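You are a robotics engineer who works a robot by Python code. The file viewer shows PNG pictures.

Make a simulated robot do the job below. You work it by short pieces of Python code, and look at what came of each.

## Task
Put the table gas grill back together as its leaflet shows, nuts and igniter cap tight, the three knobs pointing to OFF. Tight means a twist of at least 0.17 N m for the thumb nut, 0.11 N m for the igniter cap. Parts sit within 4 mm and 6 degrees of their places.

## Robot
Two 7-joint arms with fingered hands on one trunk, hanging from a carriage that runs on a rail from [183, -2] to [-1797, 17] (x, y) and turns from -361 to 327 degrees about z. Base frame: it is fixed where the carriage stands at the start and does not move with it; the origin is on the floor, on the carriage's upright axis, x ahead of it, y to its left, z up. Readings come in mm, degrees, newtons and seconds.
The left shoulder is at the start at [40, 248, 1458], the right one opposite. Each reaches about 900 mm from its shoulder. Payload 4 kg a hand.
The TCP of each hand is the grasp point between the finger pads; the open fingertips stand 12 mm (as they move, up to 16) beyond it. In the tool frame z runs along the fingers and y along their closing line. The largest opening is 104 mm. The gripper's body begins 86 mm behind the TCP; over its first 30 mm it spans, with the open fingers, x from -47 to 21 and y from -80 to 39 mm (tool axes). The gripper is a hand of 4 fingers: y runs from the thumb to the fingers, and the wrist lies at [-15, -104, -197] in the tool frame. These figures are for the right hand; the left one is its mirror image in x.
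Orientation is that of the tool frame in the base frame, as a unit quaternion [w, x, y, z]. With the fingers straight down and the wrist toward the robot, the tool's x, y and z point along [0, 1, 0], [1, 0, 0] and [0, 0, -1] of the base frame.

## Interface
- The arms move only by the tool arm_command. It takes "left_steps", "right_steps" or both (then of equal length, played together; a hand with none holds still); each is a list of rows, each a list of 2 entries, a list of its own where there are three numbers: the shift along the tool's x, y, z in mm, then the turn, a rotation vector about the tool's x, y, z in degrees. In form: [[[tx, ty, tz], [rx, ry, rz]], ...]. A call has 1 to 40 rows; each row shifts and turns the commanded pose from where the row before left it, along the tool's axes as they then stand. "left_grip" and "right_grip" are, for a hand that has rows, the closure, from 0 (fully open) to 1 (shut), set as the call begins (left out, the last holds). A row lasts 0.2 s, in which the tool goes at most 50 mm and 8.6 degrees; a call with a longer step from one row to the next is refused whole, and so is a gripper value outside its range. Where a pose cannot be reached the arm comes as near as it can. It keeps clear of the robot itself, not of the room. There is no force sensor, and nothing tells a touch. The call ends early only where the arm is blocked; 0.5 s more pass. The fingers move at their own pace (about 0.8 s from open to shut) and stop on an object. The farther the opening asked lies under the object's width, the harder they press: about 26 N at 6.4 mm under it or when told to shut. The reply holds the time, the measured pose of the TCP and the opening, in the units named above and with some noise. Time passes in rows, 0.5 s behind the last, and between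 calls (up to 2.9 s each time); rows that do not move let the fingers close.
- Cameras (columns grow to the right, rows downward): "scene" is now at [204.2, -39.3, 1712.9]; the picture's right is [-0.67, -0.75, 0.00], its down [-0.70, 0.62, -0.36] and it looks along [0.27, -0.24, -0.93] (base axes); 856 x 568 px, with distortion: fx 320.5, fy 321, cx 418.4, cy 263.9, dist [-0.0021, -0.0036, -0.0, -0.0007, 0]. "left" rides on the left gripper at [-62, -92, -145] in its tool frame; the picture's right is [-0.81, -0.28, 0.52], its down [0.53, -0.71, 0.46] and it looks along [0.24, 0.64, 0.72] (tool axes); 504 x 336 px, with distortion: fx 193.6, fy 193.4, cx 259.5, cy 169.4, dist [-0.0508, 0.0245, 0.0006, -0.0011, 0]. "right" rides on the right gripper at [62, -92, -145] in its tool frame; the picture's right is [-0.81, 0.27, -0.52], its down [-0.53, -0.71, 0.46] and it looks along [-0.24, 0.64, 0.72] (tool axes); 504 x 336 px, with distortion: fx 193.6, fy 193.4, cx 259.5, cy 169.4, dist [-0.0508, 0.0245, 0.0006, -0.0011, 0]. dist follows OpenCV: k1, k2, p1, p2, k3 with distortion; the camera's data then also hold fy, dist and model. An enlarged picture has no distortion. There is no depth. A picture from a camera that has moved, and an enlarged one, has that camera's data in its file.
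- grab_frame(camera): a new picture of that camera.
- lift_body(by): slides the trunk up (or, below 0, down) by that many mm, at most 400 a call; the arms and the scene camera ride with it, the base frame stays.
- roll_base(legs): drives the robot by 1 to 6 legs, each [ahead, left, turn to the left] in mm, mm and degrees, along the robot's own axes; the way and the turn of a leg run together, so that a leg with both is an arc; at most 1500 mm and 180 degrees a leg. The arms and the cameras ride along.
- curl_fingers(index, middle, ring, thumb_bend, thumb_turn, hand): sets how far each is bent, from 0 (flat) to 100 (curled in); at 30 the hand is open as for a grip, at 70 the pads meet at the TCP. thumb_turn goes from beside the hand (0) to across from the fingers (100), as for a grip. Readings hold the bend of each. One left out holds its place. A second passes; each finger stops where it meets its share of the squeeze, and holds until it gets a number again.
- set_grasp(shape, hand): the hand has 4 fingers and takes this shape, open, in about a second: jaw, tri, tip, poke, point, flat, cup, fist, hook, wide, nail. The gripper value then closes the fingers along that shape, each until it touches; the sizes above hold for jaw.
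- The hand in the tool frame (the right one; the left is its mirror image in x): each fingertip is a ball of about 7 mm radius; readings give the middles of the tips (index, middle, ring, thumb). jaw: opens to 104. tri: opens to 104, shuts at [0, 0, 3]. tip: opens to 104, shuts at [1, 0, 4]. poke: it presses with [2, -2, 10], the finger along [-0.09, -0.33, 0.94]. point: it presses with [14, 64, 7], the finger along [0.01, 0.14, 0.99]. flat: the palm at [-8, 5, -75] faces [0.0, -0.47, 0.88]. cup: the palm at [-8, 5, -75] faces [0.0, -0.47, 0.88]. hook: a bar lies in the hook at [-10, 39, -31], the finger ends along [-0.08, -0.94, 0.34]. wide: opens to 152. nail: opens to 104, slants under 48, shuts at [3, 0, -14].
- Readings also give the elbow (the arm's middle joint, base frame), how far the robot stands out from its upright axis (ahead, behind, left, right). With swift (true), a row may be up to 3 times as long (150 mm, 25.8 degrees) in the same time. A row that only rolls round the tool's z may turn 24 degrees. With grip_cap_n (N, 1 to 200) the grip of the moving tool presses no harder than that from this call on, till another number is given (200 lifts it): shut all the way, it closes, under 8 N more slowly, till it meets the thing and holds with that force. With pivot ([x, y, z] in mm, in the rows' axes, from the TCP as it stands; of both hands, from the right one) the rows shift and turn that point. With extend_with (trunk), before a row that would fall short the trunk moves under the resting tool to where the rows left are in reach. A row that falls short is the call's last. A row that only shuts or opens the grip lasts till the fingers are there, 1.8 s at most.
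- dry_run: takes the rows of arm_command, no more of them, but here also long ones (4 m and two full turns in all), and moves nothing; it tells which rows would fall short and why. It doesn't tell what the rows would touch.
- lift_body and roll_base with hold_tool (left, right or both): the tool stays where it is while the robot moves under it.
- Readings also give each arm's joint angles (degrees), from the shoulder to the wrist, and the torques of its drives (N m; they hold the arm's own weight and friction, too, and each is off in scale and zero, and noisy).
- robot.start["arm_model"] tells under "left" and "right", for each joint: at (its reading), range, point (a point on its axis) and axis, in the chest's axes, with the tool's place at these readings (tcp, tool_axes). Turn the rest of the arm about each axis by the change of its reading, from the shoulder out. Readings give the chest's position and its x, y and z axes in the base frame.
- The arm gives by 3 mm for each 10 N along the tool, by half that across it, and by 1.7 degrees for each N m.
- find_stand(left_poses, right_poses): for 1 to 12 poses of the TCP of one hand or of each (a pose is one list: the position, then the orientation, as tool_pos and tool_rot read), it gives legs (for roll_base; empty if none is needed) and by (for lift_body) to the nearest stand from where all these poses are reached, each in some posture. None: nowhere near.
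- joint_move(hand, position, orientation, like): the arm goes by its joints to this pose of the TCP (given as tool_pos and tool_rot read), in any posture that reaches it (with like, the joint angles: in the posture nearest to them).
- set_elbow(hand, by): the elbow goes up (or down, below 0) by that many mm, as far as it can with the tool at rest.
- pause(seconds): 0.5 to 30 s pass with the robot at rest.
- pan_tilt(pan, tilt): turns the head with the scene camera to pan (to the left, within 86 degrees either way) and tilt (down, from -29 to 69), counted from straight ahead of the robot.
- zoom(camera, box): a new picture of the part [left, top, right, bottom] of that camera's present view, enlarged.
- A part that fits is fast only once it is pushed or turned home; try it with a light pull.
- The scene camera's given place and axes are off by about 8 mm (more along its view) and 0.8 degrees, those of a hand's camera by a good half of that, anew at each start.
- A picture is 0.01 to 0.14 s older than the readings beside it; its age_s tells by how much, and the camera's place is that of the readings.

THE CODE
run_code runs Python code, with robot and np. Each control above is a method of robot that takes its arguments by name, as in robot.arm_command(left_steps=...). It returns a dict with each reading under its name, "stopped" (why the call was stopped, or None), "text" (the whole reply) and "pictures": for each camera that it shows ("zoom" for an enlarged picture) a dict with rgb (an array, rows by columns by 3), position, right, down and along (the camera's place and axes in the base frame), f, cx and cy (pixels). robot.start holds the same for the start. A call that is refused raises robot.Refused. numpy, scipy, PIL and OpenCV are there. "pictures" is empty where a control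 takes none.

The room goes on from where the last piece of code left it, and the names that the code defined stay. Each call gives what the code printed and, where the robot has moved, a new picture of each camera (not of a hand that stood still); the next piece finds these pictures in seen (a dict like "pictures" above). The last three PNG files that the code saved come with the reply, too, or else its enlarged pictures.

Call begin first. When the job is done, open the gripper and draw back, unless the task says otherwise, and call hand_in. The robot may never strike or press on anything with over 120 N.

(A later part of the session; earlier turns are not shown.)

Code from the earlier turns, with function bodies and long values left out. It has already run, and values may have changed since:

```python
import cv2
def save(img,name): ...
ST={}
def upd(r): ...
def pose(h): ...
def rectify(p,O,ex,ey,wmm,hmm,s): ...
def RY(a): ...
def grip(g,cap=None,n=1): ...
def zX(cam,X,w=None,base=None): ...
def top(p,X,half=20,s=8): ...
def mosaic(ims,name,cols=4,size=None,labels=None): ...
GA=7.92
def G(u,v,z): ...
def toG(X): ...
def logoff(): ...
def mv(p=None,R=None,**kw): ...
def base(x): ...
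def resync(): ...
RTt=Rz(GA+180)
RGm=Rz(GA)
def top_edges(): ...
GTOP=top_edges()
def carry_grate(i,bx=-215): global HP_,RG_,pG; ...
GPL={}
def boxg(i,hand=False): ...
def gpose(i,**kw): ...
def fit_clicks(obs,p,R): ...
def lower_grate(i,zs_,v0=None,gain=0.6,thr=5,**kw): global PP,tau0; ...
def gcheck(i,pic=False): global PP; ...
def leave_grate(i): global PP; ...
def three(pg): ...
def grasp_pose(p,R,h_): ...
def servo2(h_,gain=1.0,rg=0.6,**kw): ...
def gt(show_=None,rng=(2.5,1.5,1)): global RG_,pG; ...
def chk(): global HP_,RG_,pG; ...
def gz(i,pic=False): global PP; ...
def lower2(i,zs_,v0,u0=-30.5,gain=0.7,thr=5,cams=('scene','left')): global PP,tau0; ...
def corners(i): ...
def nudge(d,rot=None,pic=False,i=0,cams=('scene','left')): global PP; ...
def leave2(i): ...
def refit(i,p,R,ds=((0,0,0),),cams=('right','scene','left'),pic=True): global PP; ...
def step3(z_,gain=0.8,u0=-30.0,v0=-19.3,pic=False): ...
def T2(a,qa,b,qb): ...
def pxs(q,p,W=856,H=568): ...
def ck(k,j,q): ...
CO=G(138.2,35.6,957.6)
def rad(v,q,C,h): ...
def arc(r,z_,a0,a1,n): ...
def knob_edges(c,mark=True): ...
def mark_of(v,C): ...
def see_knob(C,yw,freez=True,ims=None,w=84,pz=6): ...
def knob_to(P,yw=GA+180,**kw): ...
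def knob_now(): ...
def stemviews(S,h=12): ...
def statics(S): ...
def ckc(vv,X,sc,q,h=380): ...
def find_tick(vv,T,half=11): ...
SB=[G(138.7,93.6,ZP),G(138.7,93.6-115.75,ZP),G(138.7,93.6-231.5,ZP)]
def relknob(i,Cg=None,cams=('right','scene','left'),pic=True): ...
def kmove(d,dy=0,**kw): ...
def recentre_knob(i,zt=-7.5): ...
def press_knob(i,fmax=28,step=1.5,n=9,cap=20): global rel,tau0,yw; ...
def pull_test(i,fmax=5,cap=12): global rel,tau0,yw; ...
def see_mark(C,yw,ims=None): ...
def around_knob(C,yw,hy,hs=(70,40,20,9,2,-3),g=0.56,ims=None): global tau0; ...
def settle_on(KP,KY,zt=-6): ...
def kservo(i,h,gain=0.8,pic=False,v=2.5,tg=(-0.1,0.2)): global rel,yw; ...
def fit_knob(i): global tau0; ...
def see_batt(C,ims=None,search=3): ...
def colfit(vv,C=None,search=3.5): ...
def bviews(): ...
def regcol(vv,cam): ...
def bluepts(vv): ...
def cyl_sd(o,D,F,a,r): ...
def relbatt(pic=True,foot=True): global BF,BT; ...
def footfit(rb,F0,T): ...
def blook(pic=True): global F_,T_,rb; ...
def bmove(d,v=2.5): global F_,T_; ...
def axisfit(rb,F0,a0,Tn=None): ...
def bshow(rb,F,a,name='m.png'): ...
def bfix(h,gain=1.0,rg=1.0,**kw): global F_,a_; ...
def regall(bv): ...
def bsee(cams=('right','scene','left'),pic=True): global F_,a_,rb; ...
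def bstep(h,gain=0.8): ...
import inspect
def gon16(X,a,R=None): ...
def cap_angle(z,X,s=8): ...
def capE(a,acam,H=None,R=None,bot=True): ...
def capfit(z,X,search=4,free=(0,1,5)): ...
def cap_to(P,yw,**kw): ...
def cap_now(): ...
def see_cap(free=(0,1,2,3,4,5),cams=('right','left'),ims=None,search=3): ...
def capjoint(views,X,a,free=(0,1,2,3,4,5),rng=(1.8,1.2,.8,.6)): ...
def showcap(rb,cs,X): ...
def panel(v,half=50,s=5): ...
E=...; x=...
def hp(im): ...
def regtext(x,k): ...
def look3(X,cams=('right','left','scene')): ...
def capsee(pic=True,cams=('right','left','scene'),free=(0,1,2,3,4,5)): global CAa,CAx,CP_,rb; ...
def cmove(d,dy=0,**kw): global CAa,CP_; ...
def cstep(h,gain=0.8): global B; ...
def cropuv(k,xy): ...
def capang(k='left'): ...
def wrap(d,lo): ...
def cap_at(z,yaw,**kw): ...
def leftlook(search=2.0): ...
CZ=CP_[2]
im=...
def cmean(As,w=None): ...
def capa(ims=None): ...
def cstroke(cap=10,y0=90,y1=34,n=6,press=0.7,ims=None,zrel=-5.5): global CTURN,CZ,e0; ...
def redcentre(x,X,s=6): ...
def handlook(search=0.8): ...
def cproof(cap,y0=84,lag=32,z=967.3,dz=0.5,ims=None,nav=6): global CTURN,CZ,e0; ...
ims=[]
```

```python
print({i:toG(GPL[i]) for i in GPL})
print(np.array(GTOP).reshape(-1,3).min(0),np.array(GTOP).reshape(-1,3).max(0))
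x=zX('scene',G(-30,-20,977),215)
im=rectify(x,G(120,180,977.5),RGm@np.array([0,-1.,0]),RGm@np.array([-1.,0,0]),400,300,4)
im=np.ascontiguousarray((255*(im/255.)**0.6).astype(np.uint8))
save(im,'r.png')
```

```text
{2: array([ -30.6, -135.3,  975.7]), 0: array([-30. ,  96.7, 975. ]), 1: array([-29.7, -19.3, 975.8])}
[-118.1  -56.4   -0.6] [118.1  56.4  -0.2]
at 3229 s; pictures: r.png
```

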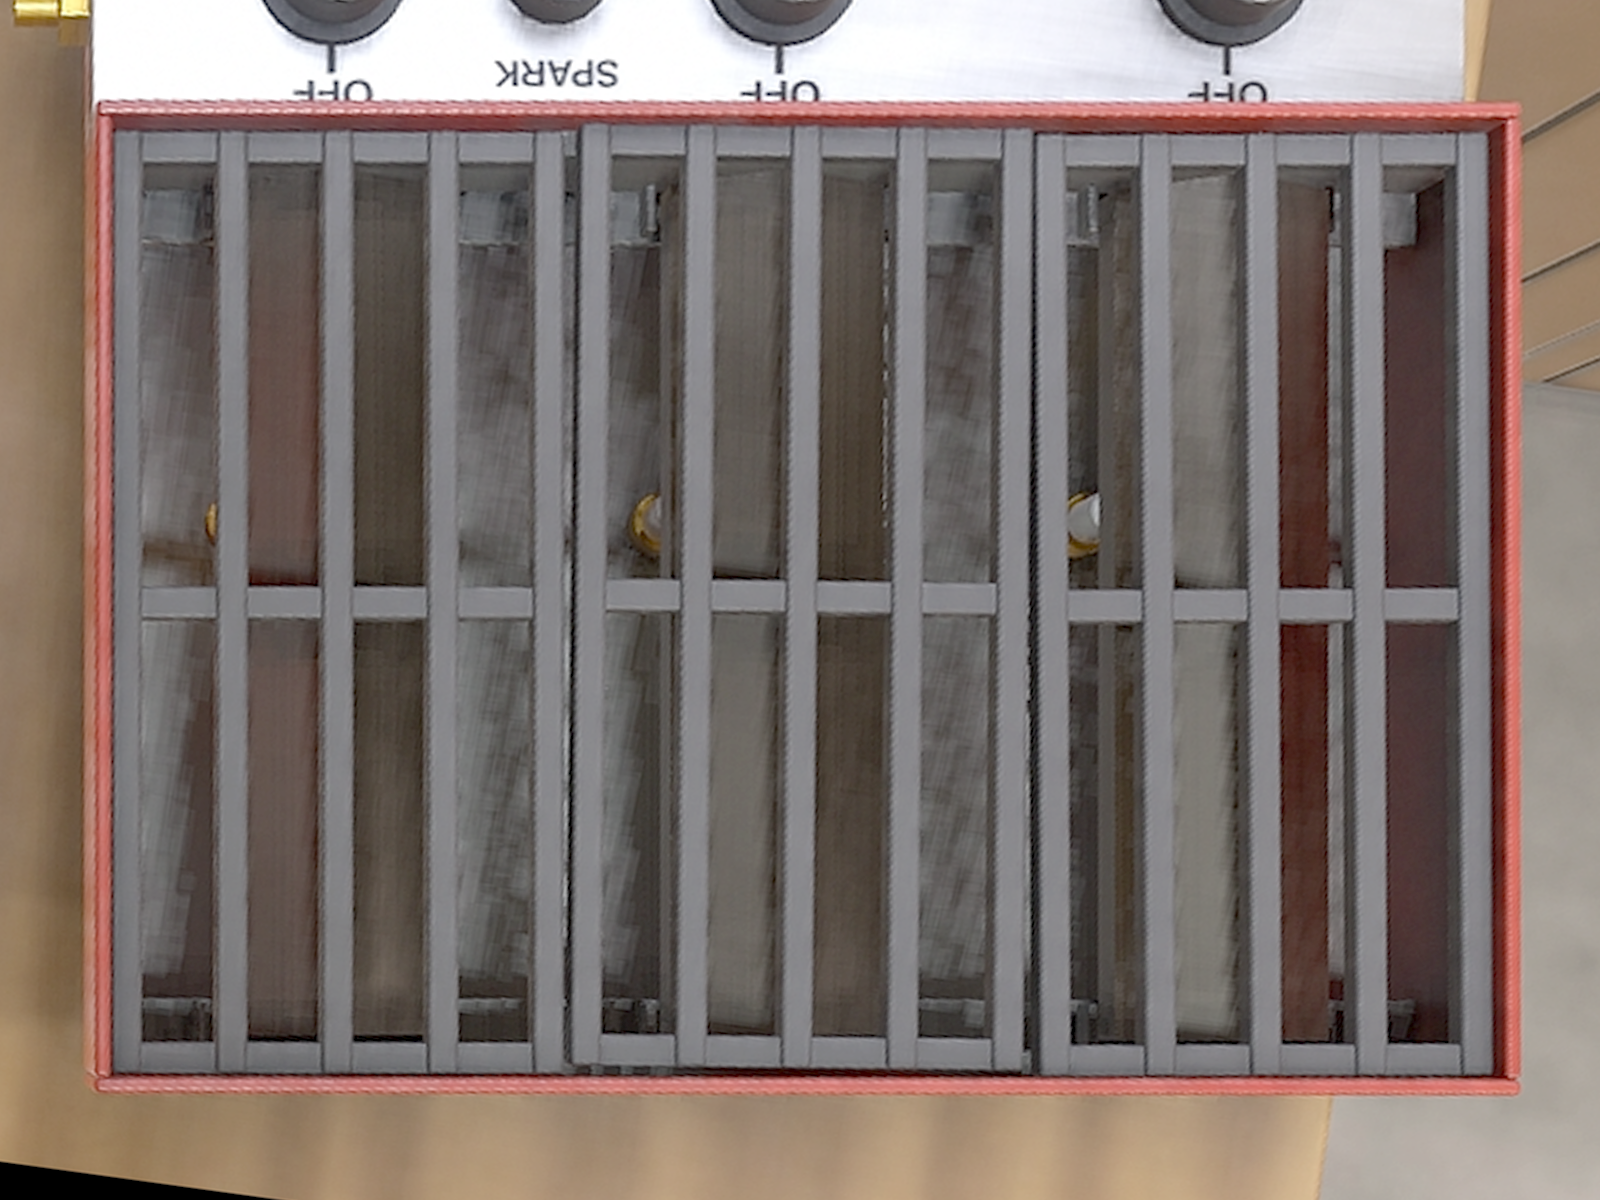

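```python
base(-500);upd(robot.pause(seconds=3))
print(ST['left_opening'],ST['right_opening'],pose('left')[0],pose('right')[0])
save(zX('scene',G(0,-20,960),190)['rgb'],'g.png')
```

```text
base [-505.2    5.2 1559.5] hd 0.05 [526.0, 94.0, 348.0, 636.0]
103.6 97.0 [ -58.8   81.8 1280.2] [-219.5 -395.9 1128.9]
at 3239 s; pictures: scene, right, left, g.png
```

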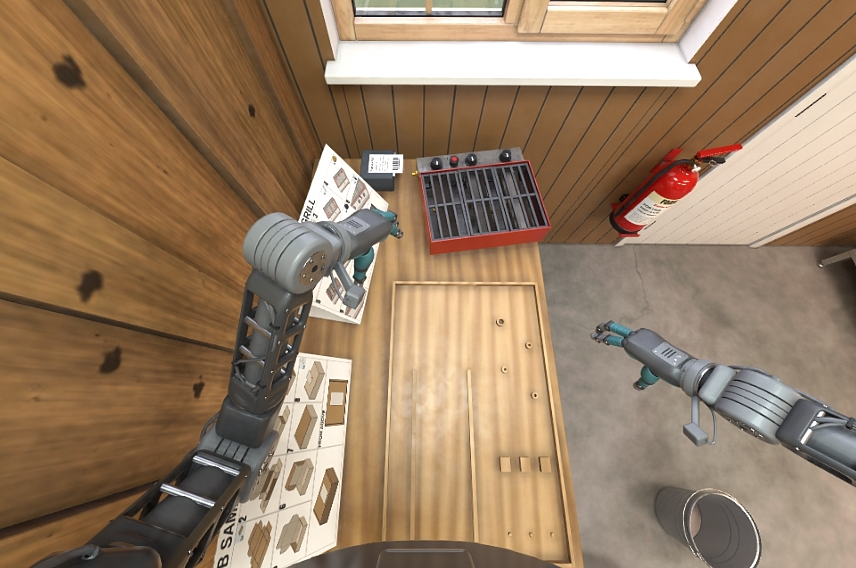

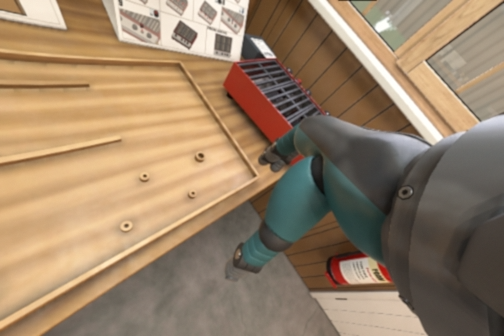

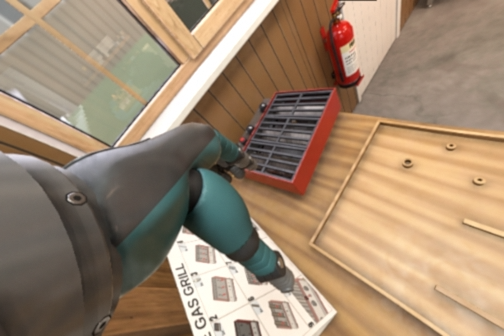

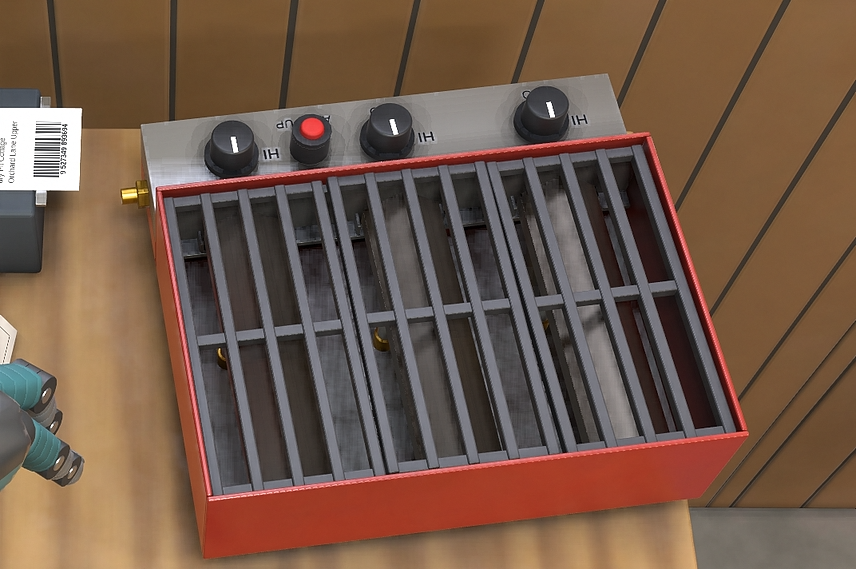

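Request:
hand_in()

```text
Handed in.
```

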